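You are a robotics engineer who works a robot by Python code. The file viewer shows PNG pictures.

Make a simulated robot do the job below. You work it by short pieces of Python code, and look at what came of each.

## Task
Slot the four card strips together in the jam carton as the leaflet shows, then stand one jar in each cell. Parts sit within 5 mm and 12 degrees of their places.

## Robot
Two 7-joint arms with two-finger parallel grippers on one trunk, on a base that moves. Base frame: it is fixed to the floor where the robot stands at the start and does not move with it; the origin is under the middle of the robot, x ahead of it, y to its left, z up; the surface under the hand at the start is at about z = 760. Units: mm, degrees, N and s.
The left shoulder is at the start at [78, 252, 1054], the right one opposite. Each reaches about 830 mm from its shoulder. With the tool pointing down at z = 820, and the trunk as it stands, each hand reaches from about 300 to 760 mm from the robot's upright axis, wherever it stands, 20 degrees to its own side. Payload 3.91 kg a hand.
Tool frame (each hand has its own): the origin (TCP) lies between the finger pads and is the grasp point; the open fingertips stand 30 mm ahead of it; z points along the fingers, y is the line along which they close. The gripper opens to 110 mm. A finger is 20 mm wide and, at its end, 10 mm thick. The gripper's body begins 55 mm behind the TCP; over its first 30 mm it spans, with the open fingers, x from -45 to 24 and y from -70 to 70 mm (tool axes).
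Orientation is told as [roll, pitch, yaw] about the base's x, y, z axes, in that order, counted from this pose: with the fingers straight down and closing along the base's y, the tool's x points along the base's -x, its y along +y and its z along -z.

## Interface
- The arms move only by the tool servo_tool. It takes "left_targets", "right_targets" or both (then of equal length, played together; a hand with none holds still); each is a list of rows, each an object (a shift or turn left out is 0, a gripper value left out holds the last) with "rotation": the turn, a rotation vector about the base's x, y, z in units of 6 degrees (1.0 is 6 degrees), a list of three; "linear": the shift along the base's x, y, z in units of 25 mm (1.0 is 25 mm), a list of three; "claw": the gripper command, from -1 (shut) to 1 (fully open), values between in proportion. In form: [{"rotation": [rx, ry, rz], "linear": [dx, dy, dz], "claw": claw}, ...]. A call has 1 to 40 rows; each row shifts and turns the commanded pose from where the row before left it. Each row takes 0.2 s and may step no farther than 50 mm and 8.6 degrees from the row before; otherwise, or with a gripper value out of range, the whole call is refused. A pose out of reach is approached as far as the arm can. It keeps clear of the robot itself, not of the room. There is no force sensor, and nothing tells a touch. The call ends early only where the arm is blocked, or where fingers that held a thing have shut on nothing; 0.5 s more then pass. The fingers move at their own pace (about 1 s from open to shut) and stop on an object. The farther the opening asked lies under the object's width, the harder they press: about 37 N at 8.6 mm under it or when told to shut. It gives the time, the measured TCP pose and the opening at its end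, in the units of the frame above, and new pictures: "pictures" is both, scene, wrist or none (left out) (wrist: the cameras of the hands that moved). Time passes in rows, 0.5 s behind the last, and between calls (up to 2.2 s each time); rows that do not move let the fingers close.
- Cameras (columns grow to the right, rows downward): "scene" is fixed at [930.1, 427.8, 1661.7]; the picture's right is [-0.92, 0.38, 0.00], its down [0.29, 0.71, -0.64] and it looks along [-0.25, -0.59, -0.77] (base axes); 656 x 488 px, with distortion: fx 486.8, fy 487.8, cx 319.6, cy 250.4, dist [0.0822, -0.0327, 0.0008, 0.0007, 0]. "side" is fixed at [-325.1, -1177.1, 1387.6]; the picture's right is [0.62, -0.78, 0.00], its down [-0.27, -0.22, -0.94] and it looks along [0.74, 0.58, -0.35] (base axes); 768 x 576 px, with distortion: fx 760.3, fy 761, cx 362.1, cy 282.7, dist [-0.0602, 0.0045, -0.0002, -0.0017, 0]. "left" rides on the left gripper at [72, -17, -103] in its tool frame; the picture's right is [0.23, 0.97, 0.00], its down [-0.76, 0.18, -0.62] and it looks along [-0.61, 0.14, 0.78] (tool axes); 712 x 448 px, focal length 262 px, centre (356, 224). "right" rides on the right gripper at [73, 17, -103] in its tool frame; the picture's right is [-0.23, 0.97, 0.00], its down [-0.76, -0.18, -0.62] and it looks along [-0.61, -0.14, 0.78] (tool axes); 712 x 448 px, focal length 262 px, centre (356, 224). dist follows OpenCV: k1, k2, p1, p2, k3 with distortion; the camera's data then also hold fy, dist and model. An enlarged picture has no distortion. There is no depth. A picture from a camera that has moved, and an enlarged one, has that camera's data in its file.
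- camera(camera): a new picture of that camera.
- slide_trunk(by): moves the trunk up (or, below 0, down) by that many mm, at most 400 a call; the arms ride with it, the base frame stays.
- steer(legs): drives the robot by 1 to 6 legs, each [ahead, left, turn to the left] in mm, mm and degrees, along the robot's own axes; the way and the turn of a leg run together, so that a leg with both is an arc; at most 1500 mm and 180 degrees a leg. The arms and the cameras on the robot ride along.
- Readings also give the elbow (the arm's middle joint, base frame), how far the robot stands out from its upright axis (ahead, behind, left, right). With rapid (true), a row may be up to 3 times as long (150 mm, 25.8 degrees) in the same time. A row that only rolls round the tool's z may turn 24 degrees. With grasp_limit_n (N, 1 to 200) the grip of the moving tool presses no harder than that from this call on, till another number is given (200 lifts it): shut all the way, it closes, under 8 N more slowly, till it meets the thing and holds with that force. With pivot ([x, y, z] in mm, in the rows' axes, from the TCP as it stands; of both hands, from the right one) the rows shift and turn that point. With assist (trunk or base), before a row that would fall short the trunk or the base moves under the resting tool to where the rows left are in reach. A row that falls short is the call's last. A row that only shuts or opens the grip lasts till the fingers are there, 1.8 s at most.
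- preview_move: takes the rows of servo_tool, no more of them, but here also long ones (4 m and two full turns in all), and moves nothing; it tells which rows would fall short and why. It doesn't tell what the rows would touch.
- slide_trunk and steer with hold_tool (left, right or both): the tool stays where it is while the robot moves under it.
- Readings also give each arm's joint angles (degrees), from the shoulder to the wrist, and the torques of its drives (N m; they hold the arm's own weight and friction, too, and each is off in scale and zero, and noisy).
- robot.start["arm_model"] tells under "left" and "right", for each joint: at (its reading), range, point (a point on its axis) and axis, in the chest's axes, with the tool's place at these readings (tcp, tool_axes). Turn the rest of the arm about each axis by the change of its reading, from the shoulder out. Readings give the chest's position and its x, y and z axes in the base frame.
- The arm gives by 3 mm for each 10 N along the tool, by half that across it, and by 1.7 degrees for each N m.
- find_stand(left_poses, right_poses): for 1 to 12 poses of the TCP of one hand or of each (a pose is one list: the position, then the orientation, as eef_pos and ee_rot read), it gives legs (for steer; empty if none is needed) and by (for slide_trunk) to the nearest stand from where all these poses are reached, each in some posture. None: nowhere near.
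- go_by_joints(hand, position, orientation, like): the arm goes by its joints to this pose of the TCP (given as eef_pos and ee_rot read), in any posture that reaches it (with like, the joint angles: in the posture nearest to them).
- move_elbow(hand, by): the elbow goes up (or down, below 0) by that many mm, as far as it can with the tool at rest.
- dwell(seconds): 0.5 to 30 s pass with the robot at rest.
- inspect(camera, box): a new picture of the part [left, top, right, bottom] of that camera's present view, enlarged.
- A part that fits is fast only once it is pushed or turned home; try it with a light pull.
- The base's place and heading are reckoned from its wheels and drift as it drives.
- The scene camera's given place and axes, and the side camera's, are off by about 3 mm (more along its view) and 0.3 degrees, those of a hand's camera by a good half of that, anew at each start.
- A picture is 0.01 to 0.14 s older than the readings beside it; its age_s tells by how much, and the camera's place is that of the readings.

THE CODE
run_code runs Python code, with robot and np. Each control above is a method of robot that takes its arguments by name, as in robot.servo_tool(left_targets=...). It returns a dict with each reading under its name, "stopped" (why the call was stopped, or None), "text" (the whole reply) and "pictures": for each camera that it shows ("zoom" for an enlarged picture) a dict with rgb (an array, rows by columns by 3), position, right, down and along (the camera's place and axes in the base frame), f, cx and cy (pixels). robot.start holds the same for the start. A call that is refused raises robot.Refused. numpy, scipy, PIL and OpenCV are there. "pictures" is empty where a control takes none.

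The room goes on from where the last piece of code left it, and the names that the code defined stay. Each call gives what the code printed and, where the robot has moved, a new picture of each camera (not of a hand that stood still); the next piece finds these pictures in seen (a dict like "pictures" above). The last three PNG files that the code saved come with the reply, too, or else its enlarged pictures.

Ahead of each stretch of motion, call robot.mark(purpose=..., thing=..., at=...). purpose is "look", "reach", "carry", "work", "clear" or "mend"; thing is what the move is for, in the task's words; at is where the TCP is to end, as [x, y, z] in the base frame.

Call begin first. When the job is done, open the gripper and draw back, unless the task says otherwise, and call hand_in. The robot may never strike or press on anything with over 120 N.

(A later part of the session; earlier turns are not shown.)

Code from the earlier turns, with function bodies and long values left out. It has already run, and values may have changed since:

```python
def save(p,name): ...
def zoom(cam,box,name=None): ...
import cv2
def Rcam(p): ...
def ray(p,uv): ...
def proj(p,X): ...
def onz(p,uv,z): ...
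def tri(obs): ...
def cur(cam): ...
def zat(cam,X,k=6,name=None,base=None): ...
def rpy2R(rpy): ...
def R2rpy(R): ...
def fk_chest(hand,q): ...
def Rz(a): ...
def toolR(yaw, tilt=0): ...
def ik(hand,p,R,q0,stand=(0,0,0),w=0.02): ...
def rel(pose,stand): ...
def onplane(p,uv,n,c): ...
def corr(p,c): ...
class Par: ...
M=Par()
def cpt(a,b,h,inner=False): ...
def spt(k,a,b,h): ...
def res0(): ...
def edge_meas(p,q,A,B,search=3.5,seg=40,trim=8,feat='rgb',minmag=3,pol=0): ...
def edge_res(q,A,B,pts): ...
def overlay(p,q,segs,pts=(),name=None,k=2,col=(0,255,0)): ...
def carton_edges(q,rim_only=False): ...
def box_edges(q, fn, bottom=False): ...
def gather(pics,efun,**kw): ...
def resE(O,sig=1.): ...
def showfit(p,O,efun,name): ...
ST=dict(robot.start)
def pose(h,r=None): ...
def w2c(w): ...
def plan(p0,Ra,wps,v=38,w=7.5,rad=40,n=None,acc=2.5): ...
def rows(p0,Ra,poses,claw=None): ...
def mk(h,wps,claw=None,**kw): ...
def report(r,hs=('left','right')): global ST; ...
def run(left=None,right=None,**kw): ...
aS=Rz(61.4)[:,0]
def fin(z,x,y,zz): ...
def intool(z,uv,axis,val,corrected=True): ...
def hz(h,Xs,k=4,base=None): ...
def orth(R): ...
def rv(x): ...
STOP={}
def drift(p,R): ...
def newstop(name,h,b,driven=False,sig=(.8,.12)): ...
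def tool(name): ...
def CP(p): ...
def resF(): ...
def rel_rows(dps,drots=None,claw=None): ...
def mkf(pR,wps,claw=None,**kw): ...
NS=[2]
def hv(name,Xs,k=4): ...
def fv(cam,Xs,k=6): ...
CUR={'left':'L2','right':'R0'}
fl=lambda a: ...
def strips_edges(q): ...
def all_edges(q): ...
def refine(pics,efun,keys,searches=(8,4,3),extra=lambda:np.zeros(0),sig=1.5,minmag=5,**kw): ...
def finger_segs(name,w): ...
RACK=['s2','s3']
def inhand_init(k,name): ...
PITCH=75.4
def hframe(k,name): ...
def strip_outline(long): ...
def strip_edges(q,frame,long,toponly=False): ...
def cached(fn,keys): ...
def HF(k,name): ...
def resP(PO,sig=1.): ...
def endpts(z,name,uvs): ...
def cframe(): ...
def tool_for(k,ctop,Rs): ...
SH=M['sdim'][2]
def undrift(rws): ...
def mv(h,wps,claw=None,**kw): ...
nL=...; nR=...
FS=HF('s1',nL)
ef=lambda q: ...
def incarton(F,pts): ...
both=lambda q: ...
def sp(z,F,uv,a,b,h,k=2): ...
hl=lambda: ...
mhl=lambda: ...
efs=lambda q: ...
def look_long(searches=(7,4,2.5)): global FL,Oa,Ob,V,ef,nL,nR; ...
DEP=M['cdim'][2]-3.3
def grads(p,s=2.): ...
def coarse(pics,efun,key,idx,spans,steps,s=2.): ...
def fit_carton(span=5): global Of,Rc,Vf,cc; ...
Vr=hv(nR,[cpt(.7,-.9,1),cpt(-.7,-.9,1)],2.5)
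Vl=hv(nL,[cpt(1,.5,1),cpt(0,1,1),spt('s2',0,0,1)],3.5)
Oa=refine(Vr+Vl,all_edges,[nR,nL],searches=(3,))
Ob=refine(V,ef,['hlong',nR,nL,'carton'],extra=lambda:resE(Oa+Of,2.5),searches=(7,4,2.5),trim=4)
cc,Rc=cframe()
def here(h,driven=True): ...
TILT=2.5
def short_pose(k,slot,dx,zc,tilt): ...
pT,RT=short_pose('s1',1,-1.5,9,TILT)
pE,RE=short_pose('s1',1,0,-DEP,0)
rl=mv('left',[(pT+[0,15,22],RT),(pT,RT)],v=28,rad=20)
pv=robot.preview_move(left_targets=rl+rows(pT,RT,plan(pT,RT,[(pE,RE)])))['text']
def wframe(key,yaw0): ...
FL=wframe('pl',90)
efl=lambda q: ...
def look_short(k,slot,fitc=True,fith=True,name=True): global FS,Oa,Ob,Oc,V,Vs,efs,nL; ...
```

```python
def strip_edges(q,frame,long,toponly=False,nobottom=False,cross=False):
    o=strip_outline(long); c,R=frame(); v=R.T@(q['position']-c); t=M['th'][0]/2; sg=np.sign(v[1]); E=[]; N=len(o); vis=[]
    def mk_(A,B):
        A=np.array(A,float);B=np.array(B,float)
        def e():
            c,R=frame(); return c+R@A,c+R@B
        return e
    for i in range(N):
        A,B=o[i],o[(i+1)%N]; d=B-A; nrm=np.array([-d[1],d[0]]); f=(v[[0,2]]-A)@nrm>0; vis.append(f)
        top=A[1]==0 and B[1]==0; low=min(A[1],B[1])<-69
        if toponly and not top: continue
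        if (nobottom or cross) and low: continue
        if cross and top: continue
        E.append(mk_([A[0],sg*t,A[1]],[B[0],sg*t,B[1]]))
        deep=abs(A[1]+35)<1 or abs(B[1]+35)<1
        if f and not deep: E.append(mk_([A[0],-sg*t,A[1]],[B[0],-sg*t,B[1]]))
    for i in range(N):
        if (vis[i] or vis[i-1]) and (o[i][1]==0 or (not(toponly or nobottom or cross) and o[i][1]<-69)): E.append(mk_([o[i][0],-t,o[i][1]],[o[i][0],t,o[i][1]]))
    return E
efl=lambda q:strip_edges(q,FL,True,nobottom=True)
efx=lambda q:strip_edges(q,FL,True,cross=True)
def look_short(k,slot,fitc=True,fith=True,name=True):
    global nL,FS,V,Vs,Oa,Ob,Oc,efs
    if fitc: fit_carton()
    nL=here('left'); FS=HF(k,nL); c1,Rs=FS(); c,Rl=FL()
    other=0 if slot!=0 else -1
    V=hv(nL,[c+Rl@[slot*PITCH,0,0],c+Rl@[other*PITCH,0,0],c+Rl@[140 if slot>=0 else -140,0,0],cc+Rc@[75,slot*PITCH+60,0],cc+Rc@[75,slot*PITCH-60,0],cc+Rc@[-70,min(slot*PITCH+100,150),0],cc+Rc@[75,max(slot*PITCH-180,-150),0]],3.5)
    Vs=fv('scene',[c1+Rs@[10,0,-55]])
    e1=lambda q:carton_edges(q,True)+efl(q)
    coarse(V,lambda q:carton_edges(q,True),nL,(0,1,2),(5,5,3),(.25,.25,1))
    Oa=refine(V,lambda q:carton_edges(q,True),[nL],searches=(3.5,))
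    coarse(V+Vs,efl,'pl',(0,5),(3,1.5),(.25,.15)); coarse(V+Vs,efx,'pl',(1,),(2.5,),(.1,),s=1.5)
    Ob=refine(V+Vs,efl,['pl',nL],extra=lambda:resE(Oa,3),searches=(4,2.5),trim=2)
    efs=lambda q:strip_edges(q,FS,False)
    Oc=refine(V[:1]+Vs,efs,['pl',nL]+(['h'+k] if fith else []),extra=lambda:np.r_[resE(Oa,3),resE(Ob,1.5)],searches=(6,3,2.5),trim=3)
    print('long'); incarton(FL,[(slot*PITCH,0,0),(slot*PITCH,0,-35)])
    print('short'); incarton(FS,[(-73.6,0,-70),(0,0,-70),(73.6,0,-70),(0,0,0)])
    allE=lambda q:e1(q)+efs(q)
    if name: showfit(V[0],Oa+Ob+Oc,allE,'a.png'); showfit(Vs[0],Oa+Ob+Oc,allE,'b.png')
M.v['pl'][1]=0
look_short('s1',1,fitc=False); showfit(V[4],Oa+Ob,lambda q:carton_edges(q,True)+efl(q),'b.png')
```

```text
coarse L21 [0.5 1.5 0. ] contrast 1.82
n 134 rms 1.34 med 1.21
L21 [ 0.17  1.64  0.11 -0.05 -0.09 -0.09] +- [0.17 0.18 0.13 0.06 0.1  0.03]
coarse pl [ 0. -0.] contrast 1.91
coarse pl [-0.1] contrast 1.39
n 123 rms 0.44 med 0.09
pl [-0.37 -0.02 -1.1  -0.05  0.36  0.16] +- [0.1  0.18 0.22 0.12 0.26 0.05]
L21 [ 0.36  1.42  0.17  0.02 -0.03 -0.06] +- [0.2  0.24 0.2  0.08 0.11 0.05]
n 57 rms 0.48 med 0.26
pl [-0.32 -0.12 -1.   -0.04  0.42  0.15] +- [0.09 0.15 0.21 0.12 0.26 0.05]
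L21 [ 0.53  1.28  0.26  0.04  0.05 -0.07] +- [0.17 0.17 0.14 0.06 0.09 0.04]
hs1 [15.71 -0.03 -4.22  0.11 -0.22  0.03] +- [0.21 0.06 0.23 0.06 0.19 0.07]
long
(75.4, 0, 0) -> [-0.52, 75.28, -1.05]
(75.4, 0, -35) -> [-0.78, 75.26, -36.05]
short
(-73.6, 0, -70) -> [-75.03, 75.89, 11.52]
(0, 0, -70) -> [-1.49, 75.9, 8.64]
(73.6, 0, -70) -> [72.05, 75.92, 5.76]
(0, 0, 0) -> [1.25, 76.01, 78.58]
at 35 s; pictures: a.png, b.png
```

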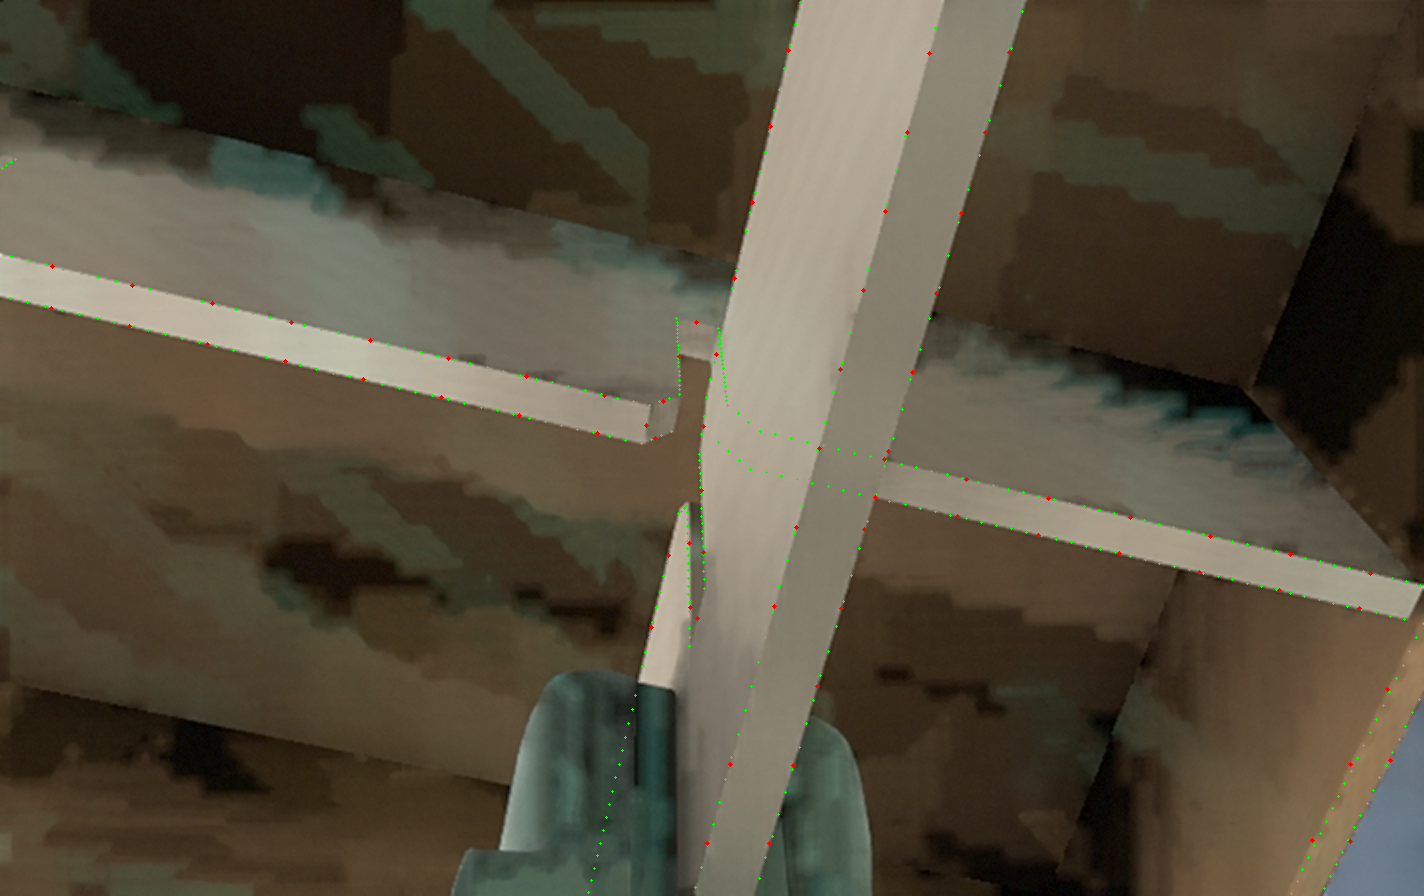

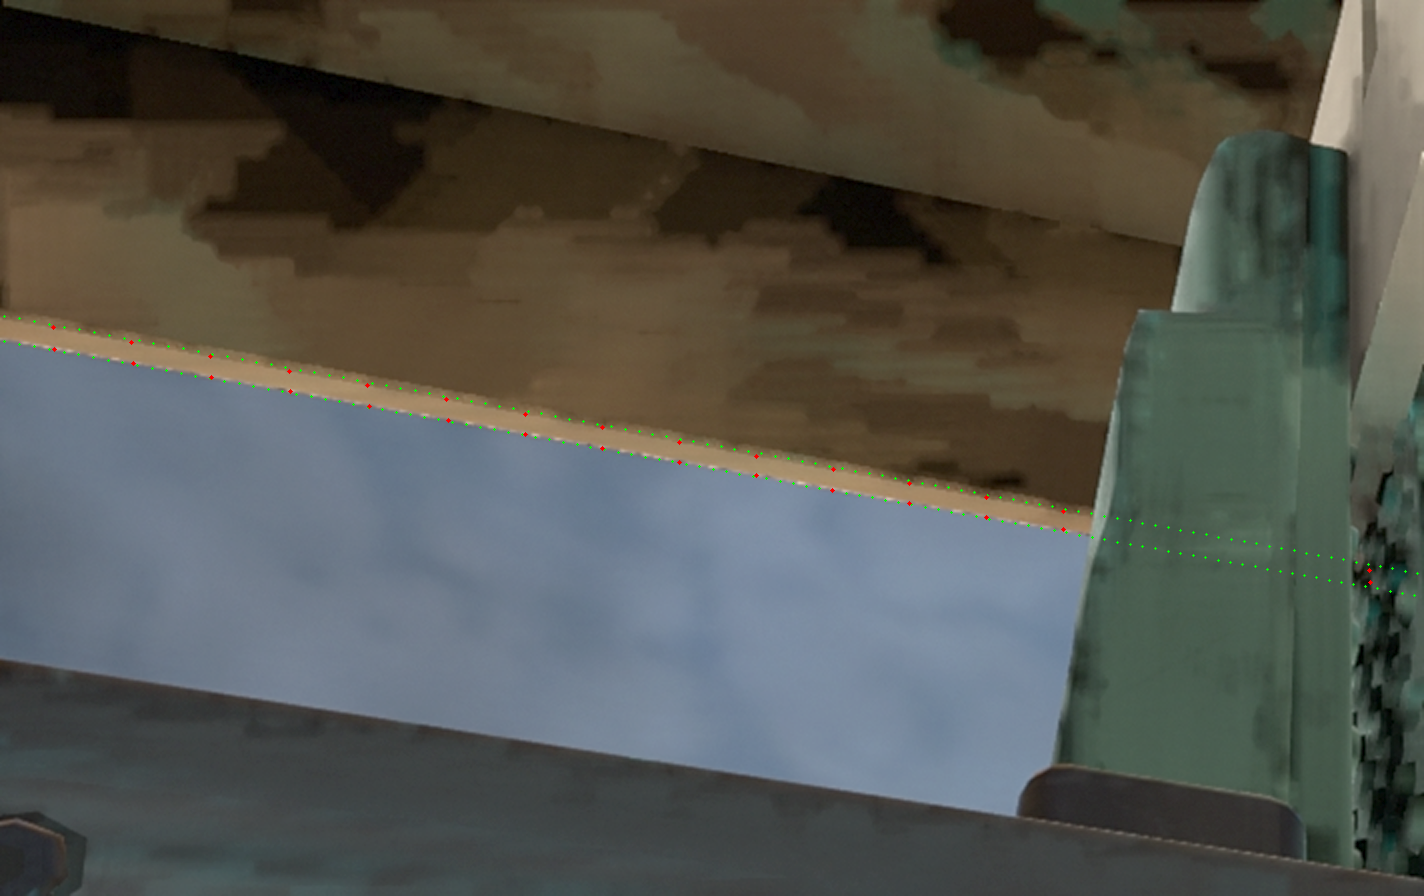

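```python
def enter_rows(k,slot):
    ps=[short_pose(k,slot,dx,zc,t) for dx,zc,t in[(-1.3,4.5,2.5),(-1.0,1.2,2.5),(.5,.3,2.5),(.5,-2.7,2.4),(.4,-6,1.9)]]
    return undrift(rows(*tool(CUR['left']),ps))
r=run(left=enter_rows('s1',1))
M.add('hs1',M['hs1'],[.2,.1,.2,.1,.25,.1])
look_short('s1',1)
```

```text
t 36.2 stopped None base [154.9, -353.8, 3.6] chest [215.4, -348.0, 1064.7]
left [554.5, -309.0, 894.9] [0.0, 2.5, 5.2] w 2.4 q [129.1, 18.1, -91.2, 112.2, -81.7, 88.2, -84.4] elbow [539.1, -0.6, 1090.4] 
   tq [15.68, 1.12, 8.15, -1.75, -0.11, 0.0, -0.28]
coarse carton [0. 0. 0.] contrast 1.4
n 185 rms 0.87 med 0.58
carton [ 542.15 -384.58    4.76] +- [0.07 0.08 0.04]
coarse L22 [0.2 0.5 0. ] contrast 1.84
n 127 rms 1.47 med 1.37
L22 [ 0.04  0.86 -0.44 -0.01 -0.09  0.03] +- [0.2  0.17 0.16 0.08 0.1  0.06]
coarse pl [-0.5  0.1] contrast 1.92
coarse pl [-0.3] contrast 1.11
n 114 rms 0.48 med 0.08
pl [-0.62 -0.14 -1.36 -0.1   0.32  0.28] +- [0.12 0.25 0.25 0.13 0.31 0.06]
L22 [ 0.16  0.69 -0.33  0.03 -0.03  0.03] +- [0.2  0.23 0.23 0.09 0.1  0.06]
n 62 rms 0.58 med 0.25
pl [-0.58 -0.29 -1.24 -0.09  0.4   0.26] +- [0.11 0.18 0.24 0.13 0.31 0.06]
L22 [ 0.3   0.48 -0.18  0.08  0.03  0.02] +- [0.17 0.15 0.15 0.08 0.09 0.06]
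hs1 [15.63 -0.02 -4.24  0.12 -0.29  0.04] +- [0.16 0.06 0.17 0.06 0.18 0.07]
long
(75.4, 0, 0) -> [-0.91, 75.11, -1.35]
(75.4, 0, -35) -> [-1.16, 75.05, -36.35]
short
(-73.6, 0, -70) -> [-73.27, 74.4, -3.07]
(0, 0, -70) -> [0.27, 74.58, -5.89]
(73.6, 0, -70) -> [73.82, 74.75, -8.71]
(0, 0, 0) -> [2.96, 74.76, 64.06]
at 36 s; pictures: scene, left, side, a.png, b.png
```

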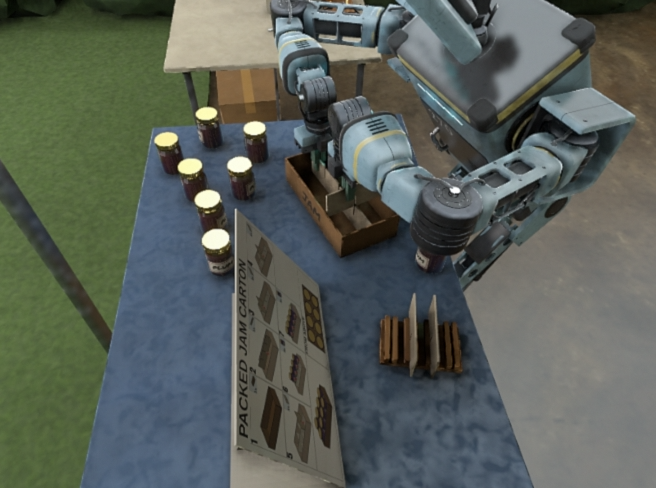

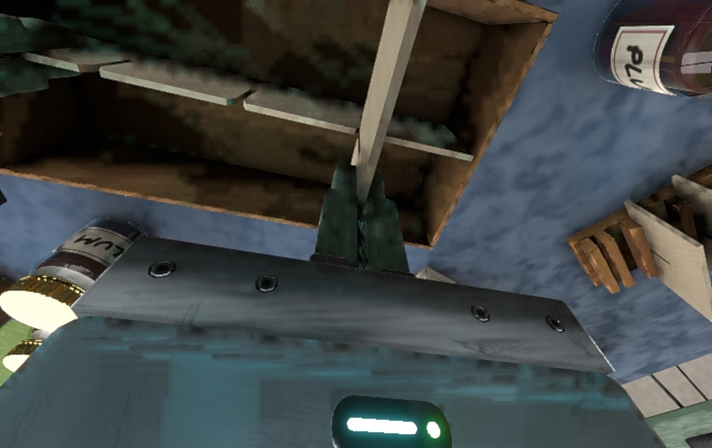

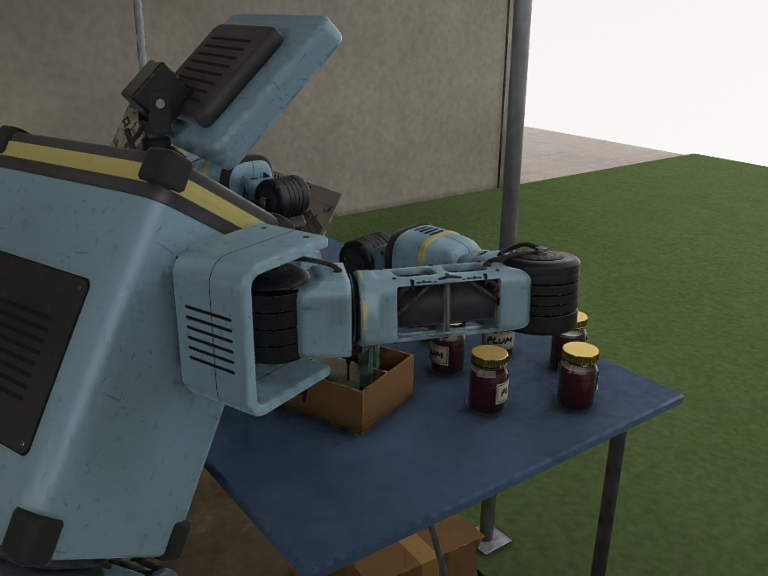

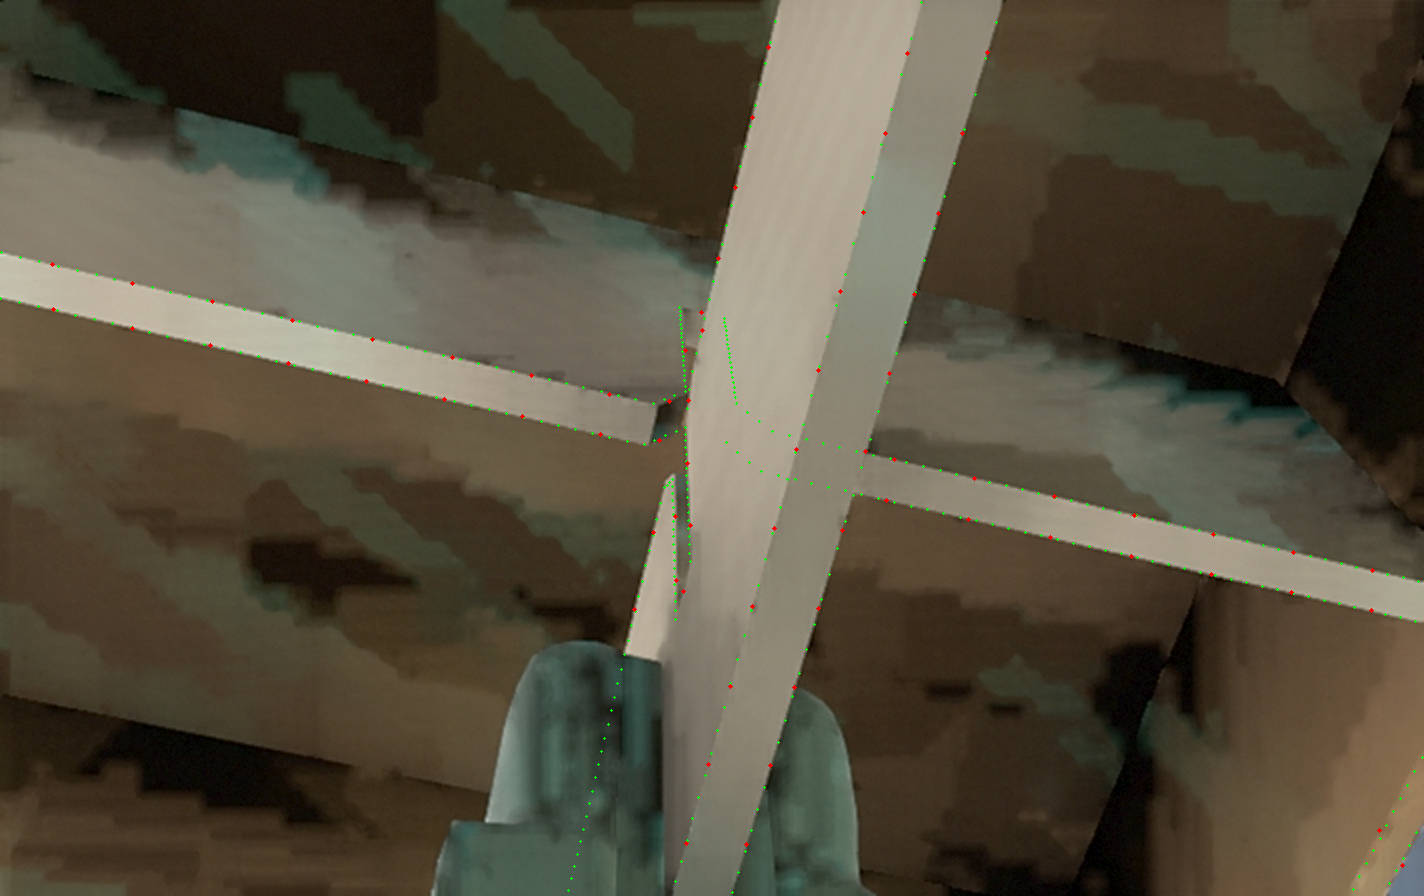

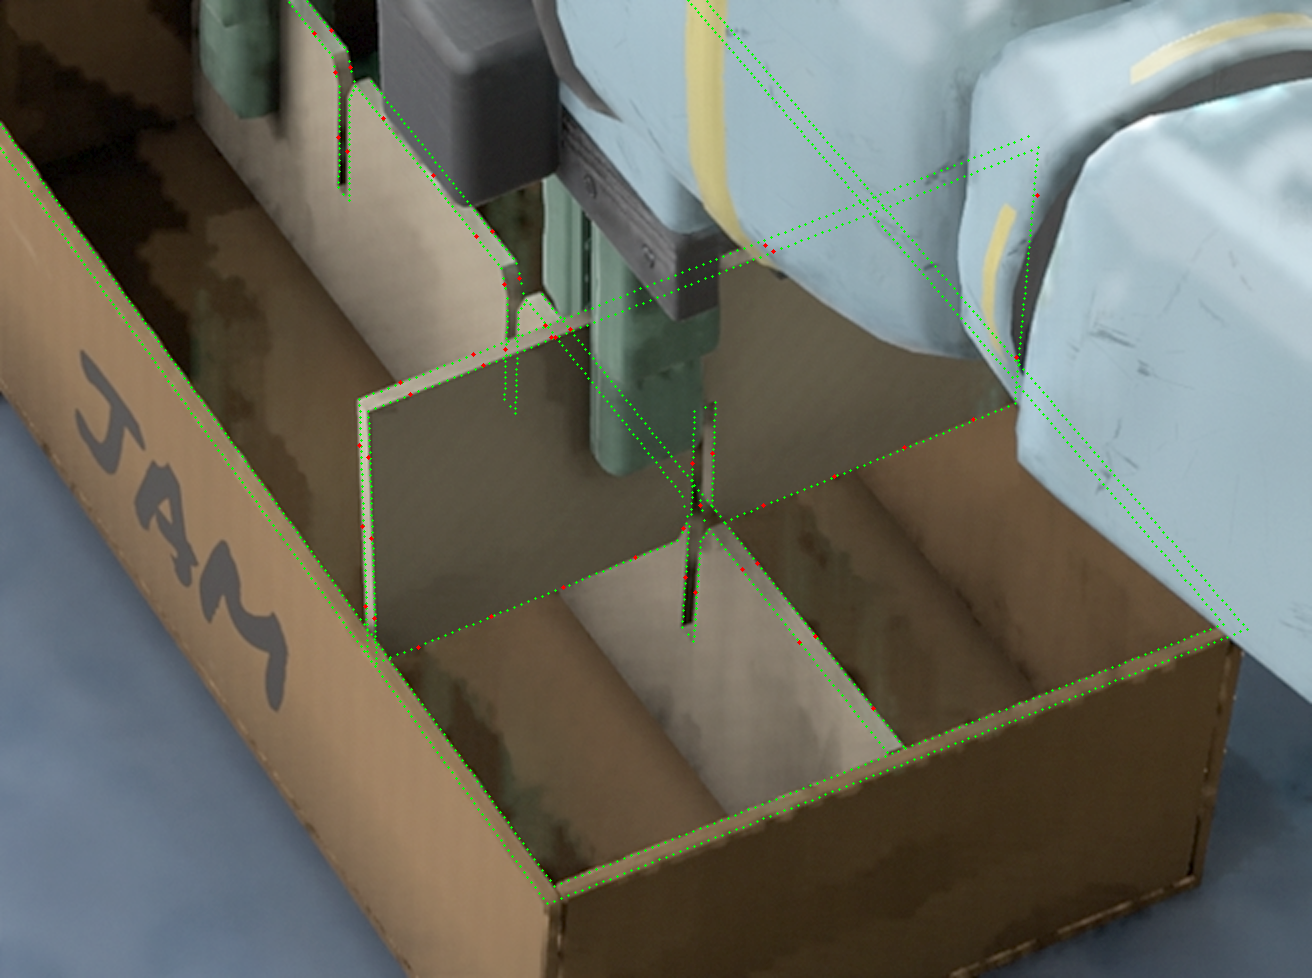

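```python
def down_rows(k,slot,dx):
    ps=[short_pose(k,slot,x,zc,t) for x,zc,t in[(dx*.6,-7.5,.9),(dx,-10,0),(dx,-16,0),(dx,-25,0),(dx,-36,0)]]
    return undrift(rows(*tool(CUR['left']),ps))
r=run(left=down_rows('s1',1,-.7)); print(r['right_joint torques'])
look_short('s1',1,name=False)
```

```text
t 37.6 stopped None base [154.9, -353.8, 3.6] chest [215.5, -347.9, 1064.7]
left [551.7, -309.0, 863.9] [0.2, 0.2, 5.2] w 2.4 q [126.9, 17.8, -94.0, 114.4, -87.3, 86.1, -82.0] elbow [533.8, -0.9, 1074.2] 
   tq [15.53, 0.59, 8.16, -1.17, -0.15, -0.07, -0.23]
[11.87, 0.02, 4.63, 0.31, -0.02, -0.03, -0.04]
coarse carton [-0.5  0.   0. ] contrast 1.42
n 182 rms 0.97 med 0.6
carton [ 541.86 -384.54    4.81] +- [0.08 0.08 0.05]
coarse L23 [-0.5  2.2  0. ] contrast 1.78
n 142 rms 1.72 med 1.47
L23 [-0.59  2.53 -0.29 -0.05 -0.08  0.01] +- [0.16 0.13 0.11 0.07 0.1  0.07]
coarse pl [ 0.5 -0. ] contrast 2.03
coarse pl [1.1] contrast 1.12
n 117 rms 0.58 med 0.14
pl [ 0.08  0.63 -1.3  -0.    0.08  0.32] +- [0.16 0.19 0.24 0.13 0.4  0.07]
L23 [-0.47  2.38 -0.22  0.02 -0.01  0.05] +- [0.15 0.19 0.16 0.07 0.1  0.06]
n 55 rms 0.74 med 0.54
pl [ 0.    0.06 -1.    0.03  0.3   0.25] +- [0.15 0.15 0.23 0.13 0.39 0.07]
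L23 [-0.42  1.72  0.29  0.11  0.1   0.  ] +- [0.14 0.13 0.12 0.07 0.09 0.06]
hs1 [15.73 -0.06 -4.53  0.08 -0.17  0.02] +- [0.17 0.05 0.17 0.07 0.18 0.07]
long
(75.4, 0, 0) -> [-0.32, 75.46, -0.96]
(75.4, 0, -35) -> [-0.51, 75.47, -35.96]
short
(-73.6, 0, -70) -> [-73.78, 75.54, -36.33]
(0, 0, -70) -> [-0.18, 75.54, -36.45]
(73.6, 0, -70) -> [73.42, 75.54, -36.58]
(0, 0, 0) -> [-0.07, 75.28, 33.55]
at 38 s; pictures: scene, left, side, 431_zoom.png, 432_zoom.png, 433_zoom.png
```

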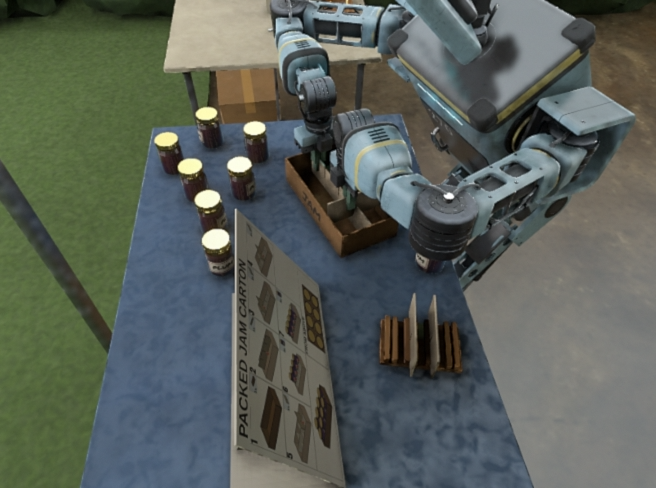

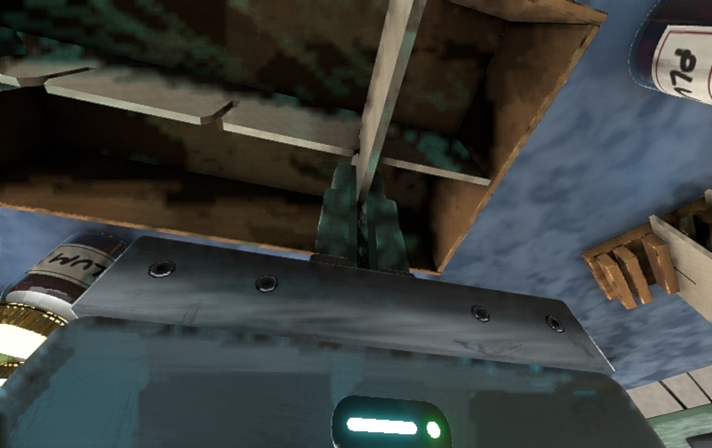

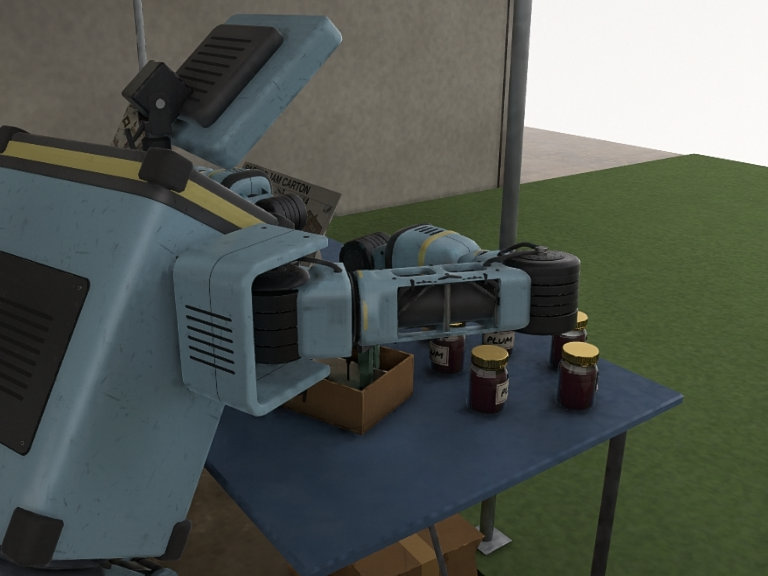

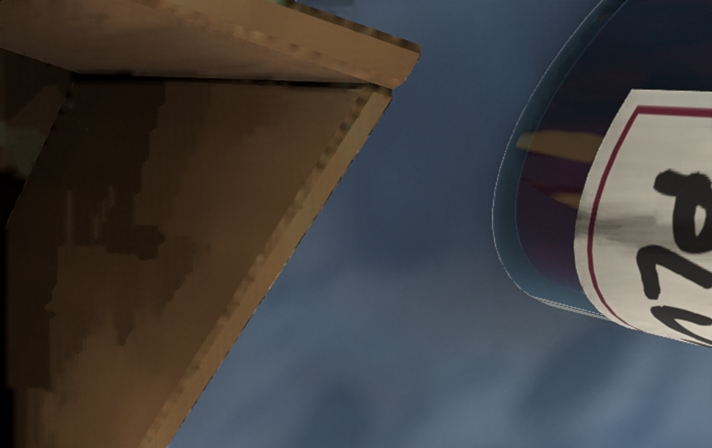

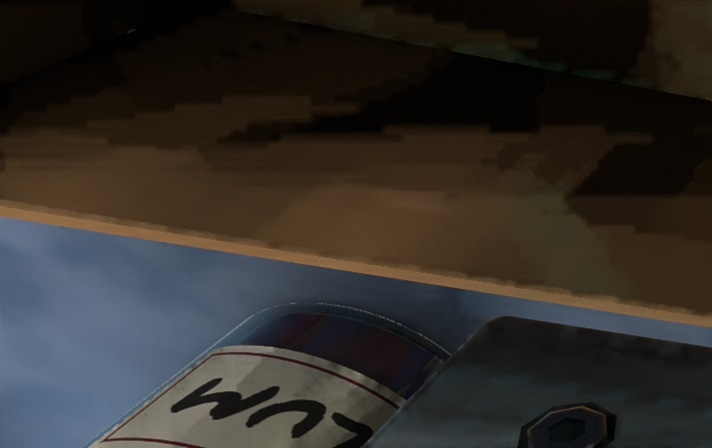

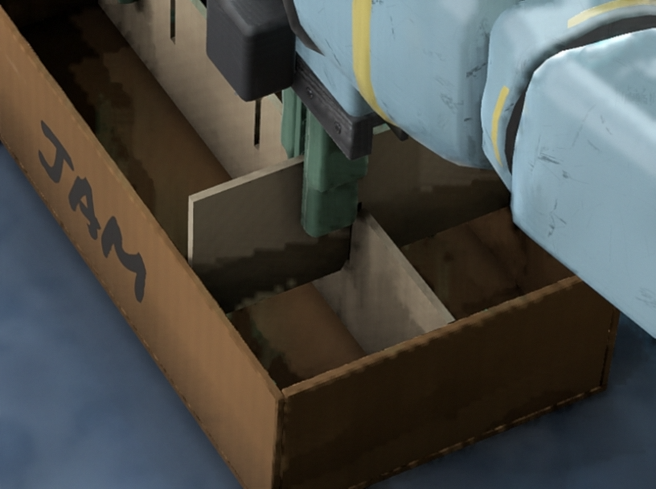

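```python
robot.mark(purpose='work',thing='first short card strip',at=fl(pE))
r=run(left=rel_rows([[0,0,-9],[0,0,-12],[0,0,-9],[0,0,-5],[0,0,-2]])); print(r['right_joint torques'])
M.add('pl',M['pl'],[1.5,1,.6,.2,1,.5])
look_short('s1',1)
```

```text
t 38.8 stopped None base [154.9, -353.8, 3.6] chest [216.2, -348.2, 1063.4]
left [550.3, -309.6, 829.3] [0.2, 0.1, 5.1] w 2.4 q [124.8, 17.5, -97.8, 114.2, -91.2, 82.9, -81.6] elbow [541.2, -6.3, 1058.7] 
   tq [14.08, -0.36, 6.96, -1.19, -0.05, -0.15, -0.31]
[11.82, -0.66, 4.42, 0.04, -0.12, -0.13, 0.02]
coarse carton [0. 0. 0.] contrast 1.44
n 176 rms 0.9 med 0.55
carton [ 541.87 -384.57    4.86] +- [0.08 0.08 0.05]
coarse L24 [0. 2. 0.] contrast 1.5
n 84 rms 1.75 med 1.17
L24 [ 0.04  2.43 -0.3   0.01 -0.13  0.06] +- [0.12 0.23 0.15 0.08 0.08 0.08]
coarse pl [-0.5  0.1] contrast 1.97
coarse pl [0.2] contrast 1.51
n 113 rms 0.5 med 0.14
pl [-0.6   0.4  -0.66 -0.15  0.35  0.28] +- [0.19 0.27 0.19 0.12 0.27 0.09]
L24 [ 0.18  2.32 -0.26  0.07 -0.05  0.12] +- [0.11 0.27 0.17 0.08 0.09 0.07]
n 30 rms 0.92 med 0.45
pl [-0.67  0.12 -0.54 -0.12  0.36  0.22] +- [0.18 0.19 0.17 0.11 0.27 0.09]
L24 [ 0.2   2.03 -0.06  0.12 -0.06  0.07] +- [0.11 0.17 0.11 0.07 0.09 0.07]
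hs1 [15.78  0.01 -4.34  0.08 -0.28  0.  ] +- [0.18 0.06 0.18 0.09 0.22 0.09]
long
(75.4, 0, 0) -> [-0.96, 75.52, -0.7]
(75.4, 0, -35) -> [-1.17, 75.45, -35.7]
short
(-73.6, 0, -70) -> [-73.87, 75.42, -71.99]
(0, 0, -70) -> [-0.27, 75.48, -71.5]
(73.6, 0, -70) -> [73.32, 75.54, -71.01]
(0, 0, 0) -> [-0.74, 75.25, -1.5]
at 39 s; pictures: scene, left, side, a.png, b.png
```

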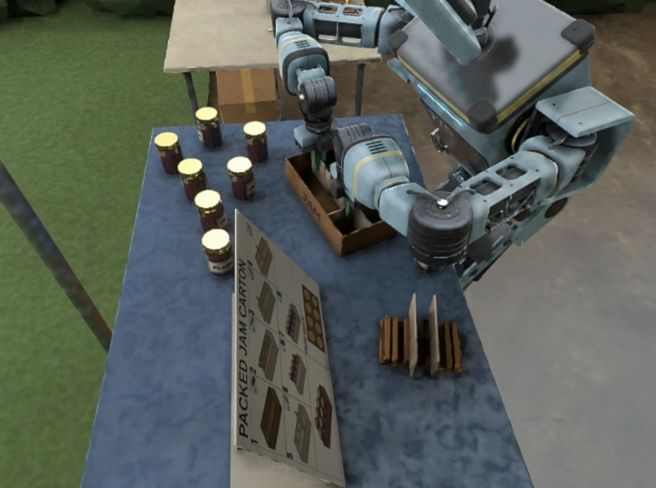

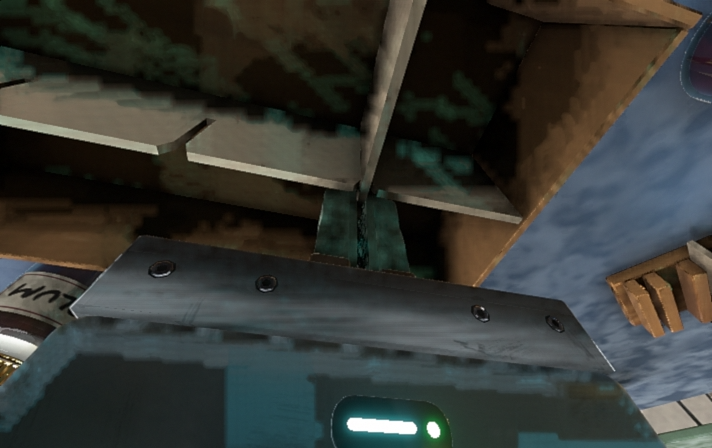

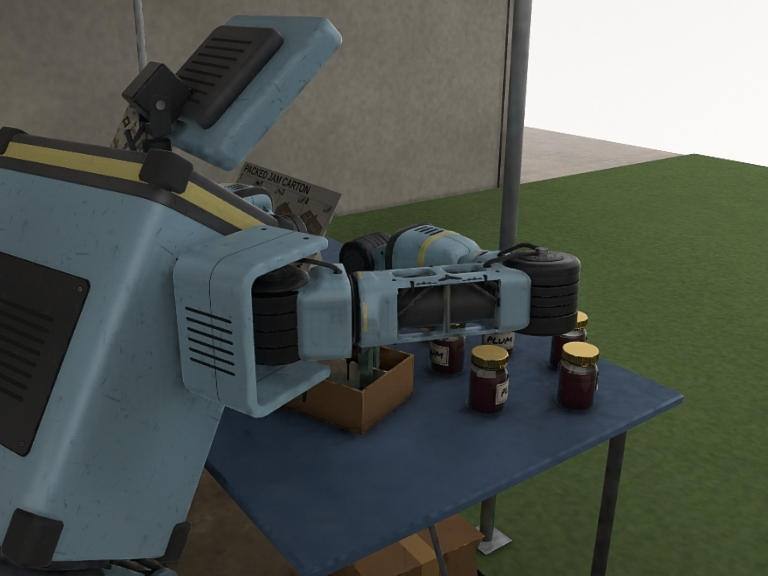

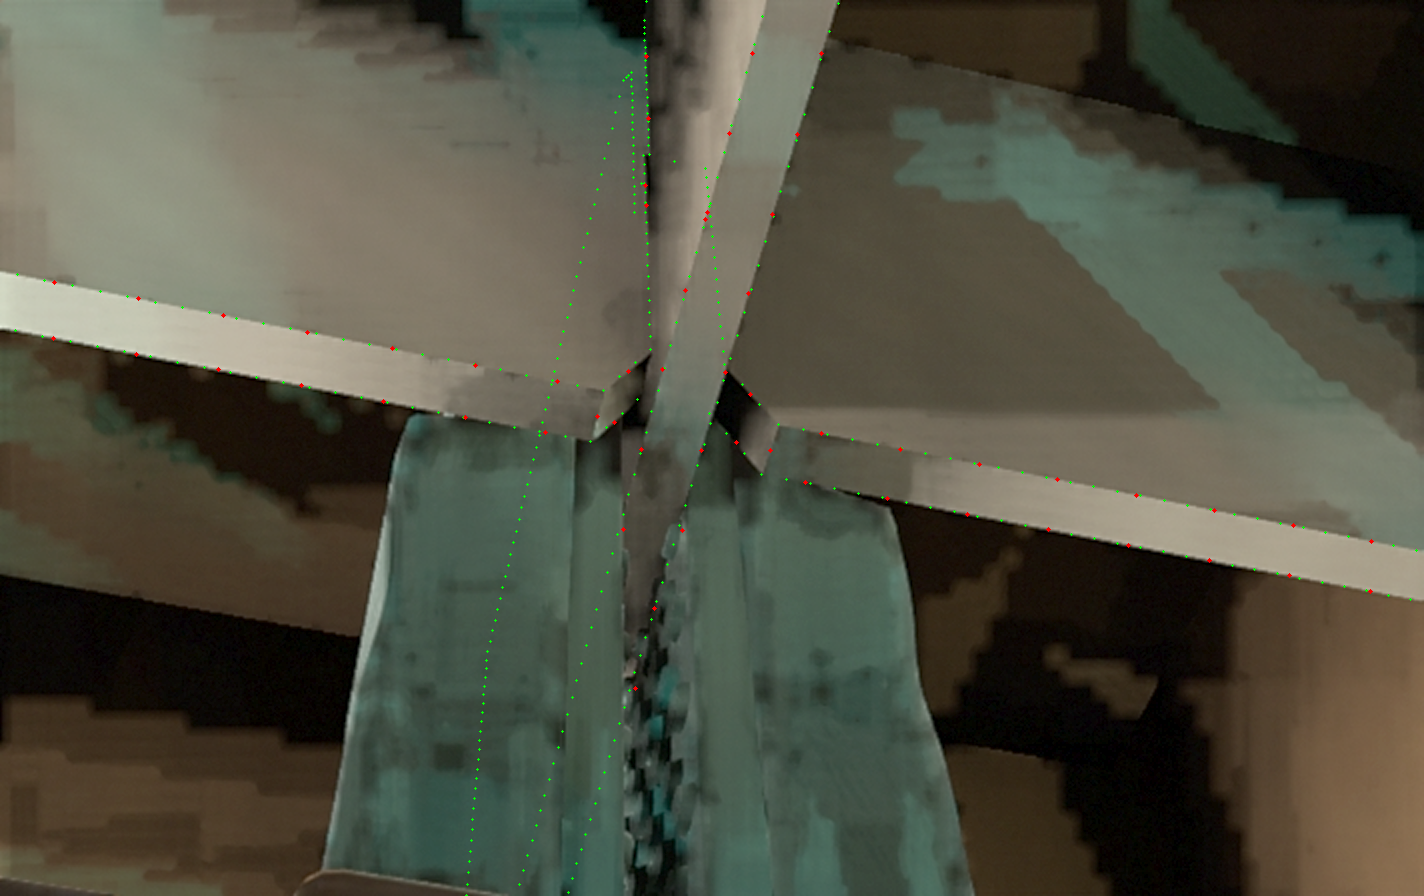

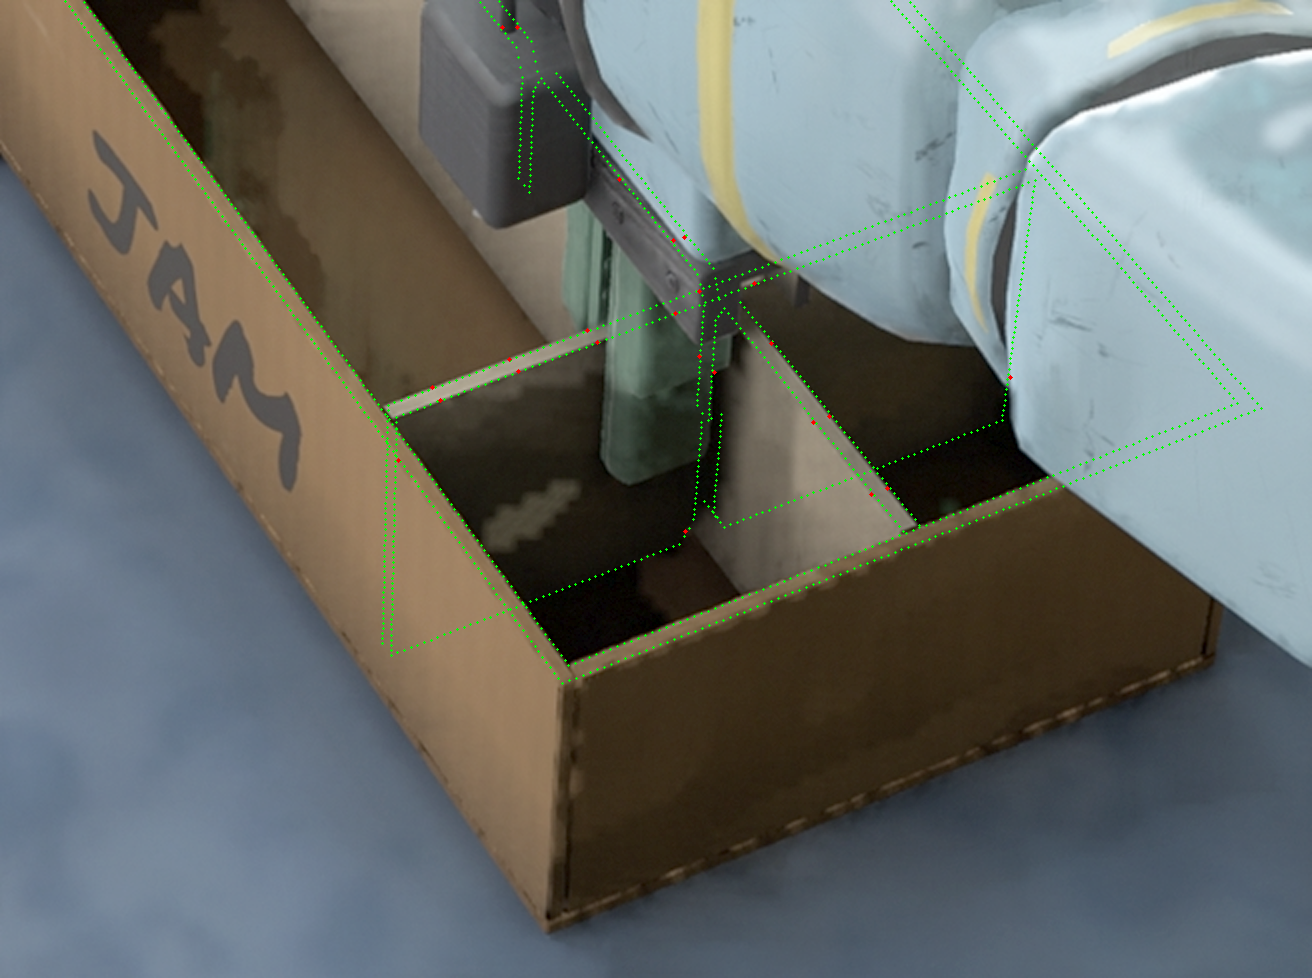

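```python
g2=spt('s2',0,0,1)+17*aS
nR=here('right'); pR,RR=tool(nR); pL,RL=tool(nL)
robot.mark(purpose='clear',thing='long and first short card strip',at=fl(pL+[0,0,80]))
r=run(left=[{'claw':w2c(22)}],right=[{'claw':w2c(22)}])
rl=mv('left',[(pL+[0,0,88],None),(g2+[0,0,78],toolR(61.38)),(g2+[0,0,55],None)],rad=35,v=42)
rr=mv('right',[(pR+[0,0,100],None),([*M['jE'],940],toolR(50))],rad=40,n=11); rr[5]['claw']=w2c(88)
pv=robot.preview_move(left_targets=rl,right_targets=rr+[{}]*(len(rl)-len(rr)))['text']; print(len(rl),pv)
if 'every row' in pv and r['left_gripper_width']>18 and r['right_gripper_width']>18:
    robot.mark(purpose='reach',thing='second short card strip',at=fl(g2+[0,0,-4]))
    r=run(left=rl,right=rr)
```

```text
t 39.4 stopped None base [155.0, -353.8, 3.6] chest [216.6, -348.2, 1063.3]
left [550.7, -308.4, 827.7] [0.2, 0.1, 5.1] w 21.5 q [124.6, 17.4, -98.0, 114.2, -91.5, 82.8, -81.6] elbow [540.9, -4.4, 1058.3] 
   tq [15.55, -0.13, 8.48, -1.16, -0.1, -0.06, -0.21]
right [553.4, -499.7, 829.6] [0.3, 0.1, 95.4] w 21.5 q [123.0, 46.5, -96.6, 130.5, 86.1, -85.1, -7.6] elbow [511.1, -805.9, 1049.6] 
   tq [12.18, 0.54, 4.66, 0.43, 0.03, -0.08, -0.06]
14 every row is in reach
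t 42.8 stopped None base [154.9, -353.8, 3.6] chest [216.5, -348.2, 1063.6]
left [542.1, 72.5, 893.5] [0.0, 0.2, 61.5] w 21.5 q [128.3, 80.8, -90.1, 121.1, -86.3, 94.1, -81.5] elbow [277.9, 234.8, 1059.8] 
   tq [9.39, -1.63, 7.78, -1.67, -0.01, -0.15, -0.22]
right [677.0, -651.8, 939.2] [0.3, 0.0, 50.6] w 87.7 q [133.6, 60.3, -90.6, 104.8, 97.7, -96.9, -2.2] elbow [452.6, -862.0, 1087.3] 
   tq [12.51, -2.32, 5.24, -0.93, -0.02, -0.04, -0.01]
at 43 s; pictures: scene, right, left, side
```

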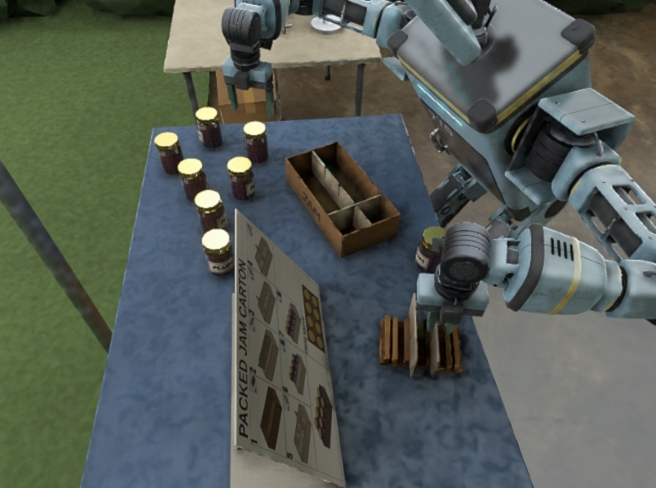

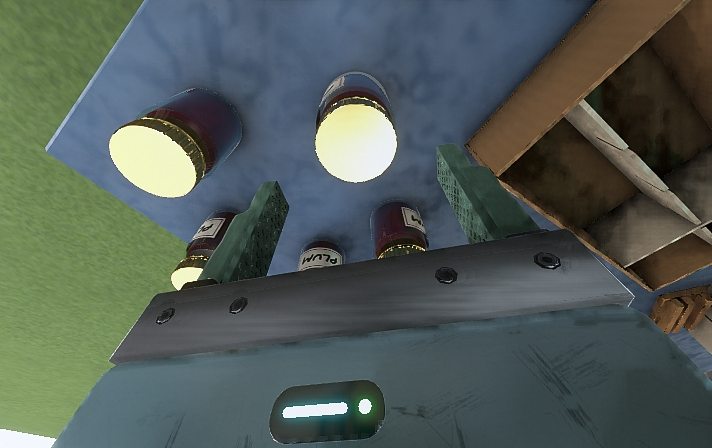

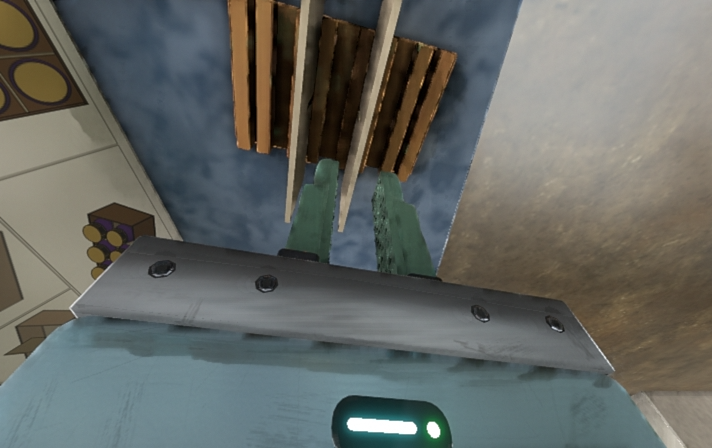

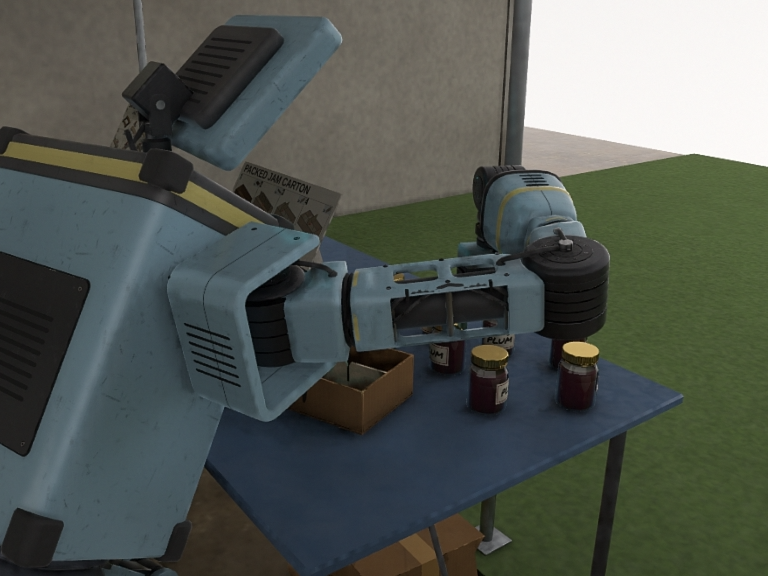

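```python
def look_rack(k):
    global nL,V,O
    nL=here('left')
    V=hv(nL,[spt(k,.85,0,1)+[10,-5,0],spt(k,0,0,1)+[10,-5,0]],3.5)
    coarse(V,strips_edges,nL,(0,1,2),(5,5,4),(.25,.25,1))
    # lengthwise place from the end edges
    q=CP(V[0]); d=[]
    for kk in RACK:
        pts=edge_meas(V[0],q,spt(kk,1,-1,1),spt(kk,1,1,1),search=22,trim=2,minmag=10)
        if pts: d.append((spt(kk,1,0,1)-onz(q,pts[0],spt(kk,1,0,1)[2]))@aS)
    print('end offsets',d); M.v[nL][:3]+=np.mean(d)*aS
    O=refine(V,strips_edges,[nL],searches=(4,2.5),trim=2)
    p,R=tool(nL); print(p,R2rpy(R),'grasp in tool',R.T@(spt(k,0,0,1)+17*aS-p))
    showfit(V[0],O,strips_edges,'a.png')
    z=fv('scene',[p+[0,0,-30]])[0]; overlay(z,CP(z),finger_segs(nL,ST['left_gripper_width'])+[e() for e in strips_edges(CP(z))],name='b.png')
look_rack('s2')
fit_carton(); Vs=fv('scene',[cc+Rc@[0,-70,-15],cc+Rc@[0,70,-15]])
coarse(Vs,efl,'pl',(0,5),(3,1.5),(.25,.15)); Ob=refine(Vs,efl,['pl'],searches=(3,2.5),trim=2); showfit(Vs[0],Ob,efl,'c.png')
```

```text
coarse L26 [0.5 1.  1. ] contrast 2.16
end offsets [np.float64(-0.1222272645719109), np.float64(-0.03443458381681698)]
n 73 rms 0.15 med 0.1
L26 [ 0.62  1.17  0.59 -0.   -0.02  0.04] +- [0.21 0.33 0.24 0.11 0.11 0.05]
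[544.   72.2 894.4] [-0.1  0.1 61.2] grasp in tool [-0.3  0.6 52.5]
coarse carton [0. 0. 0.] contrast 1.48
n 219 rms 0.83 med 0.56
carton [ 542.02 -384.54    4.8 ] +- [0.07 0.08 0.04]
coarse pl [ 0.5 -0. ] contrast 1.38
n 57 rms 0.47 med 0.11
pl [-0.41 -0.16 -0.9   0.02 -0.12  0.13] +- [0.3  0.61 0.53 0.17 0.79 0.11]
at 43 s; pictures: a.png, b.png, c.png
```

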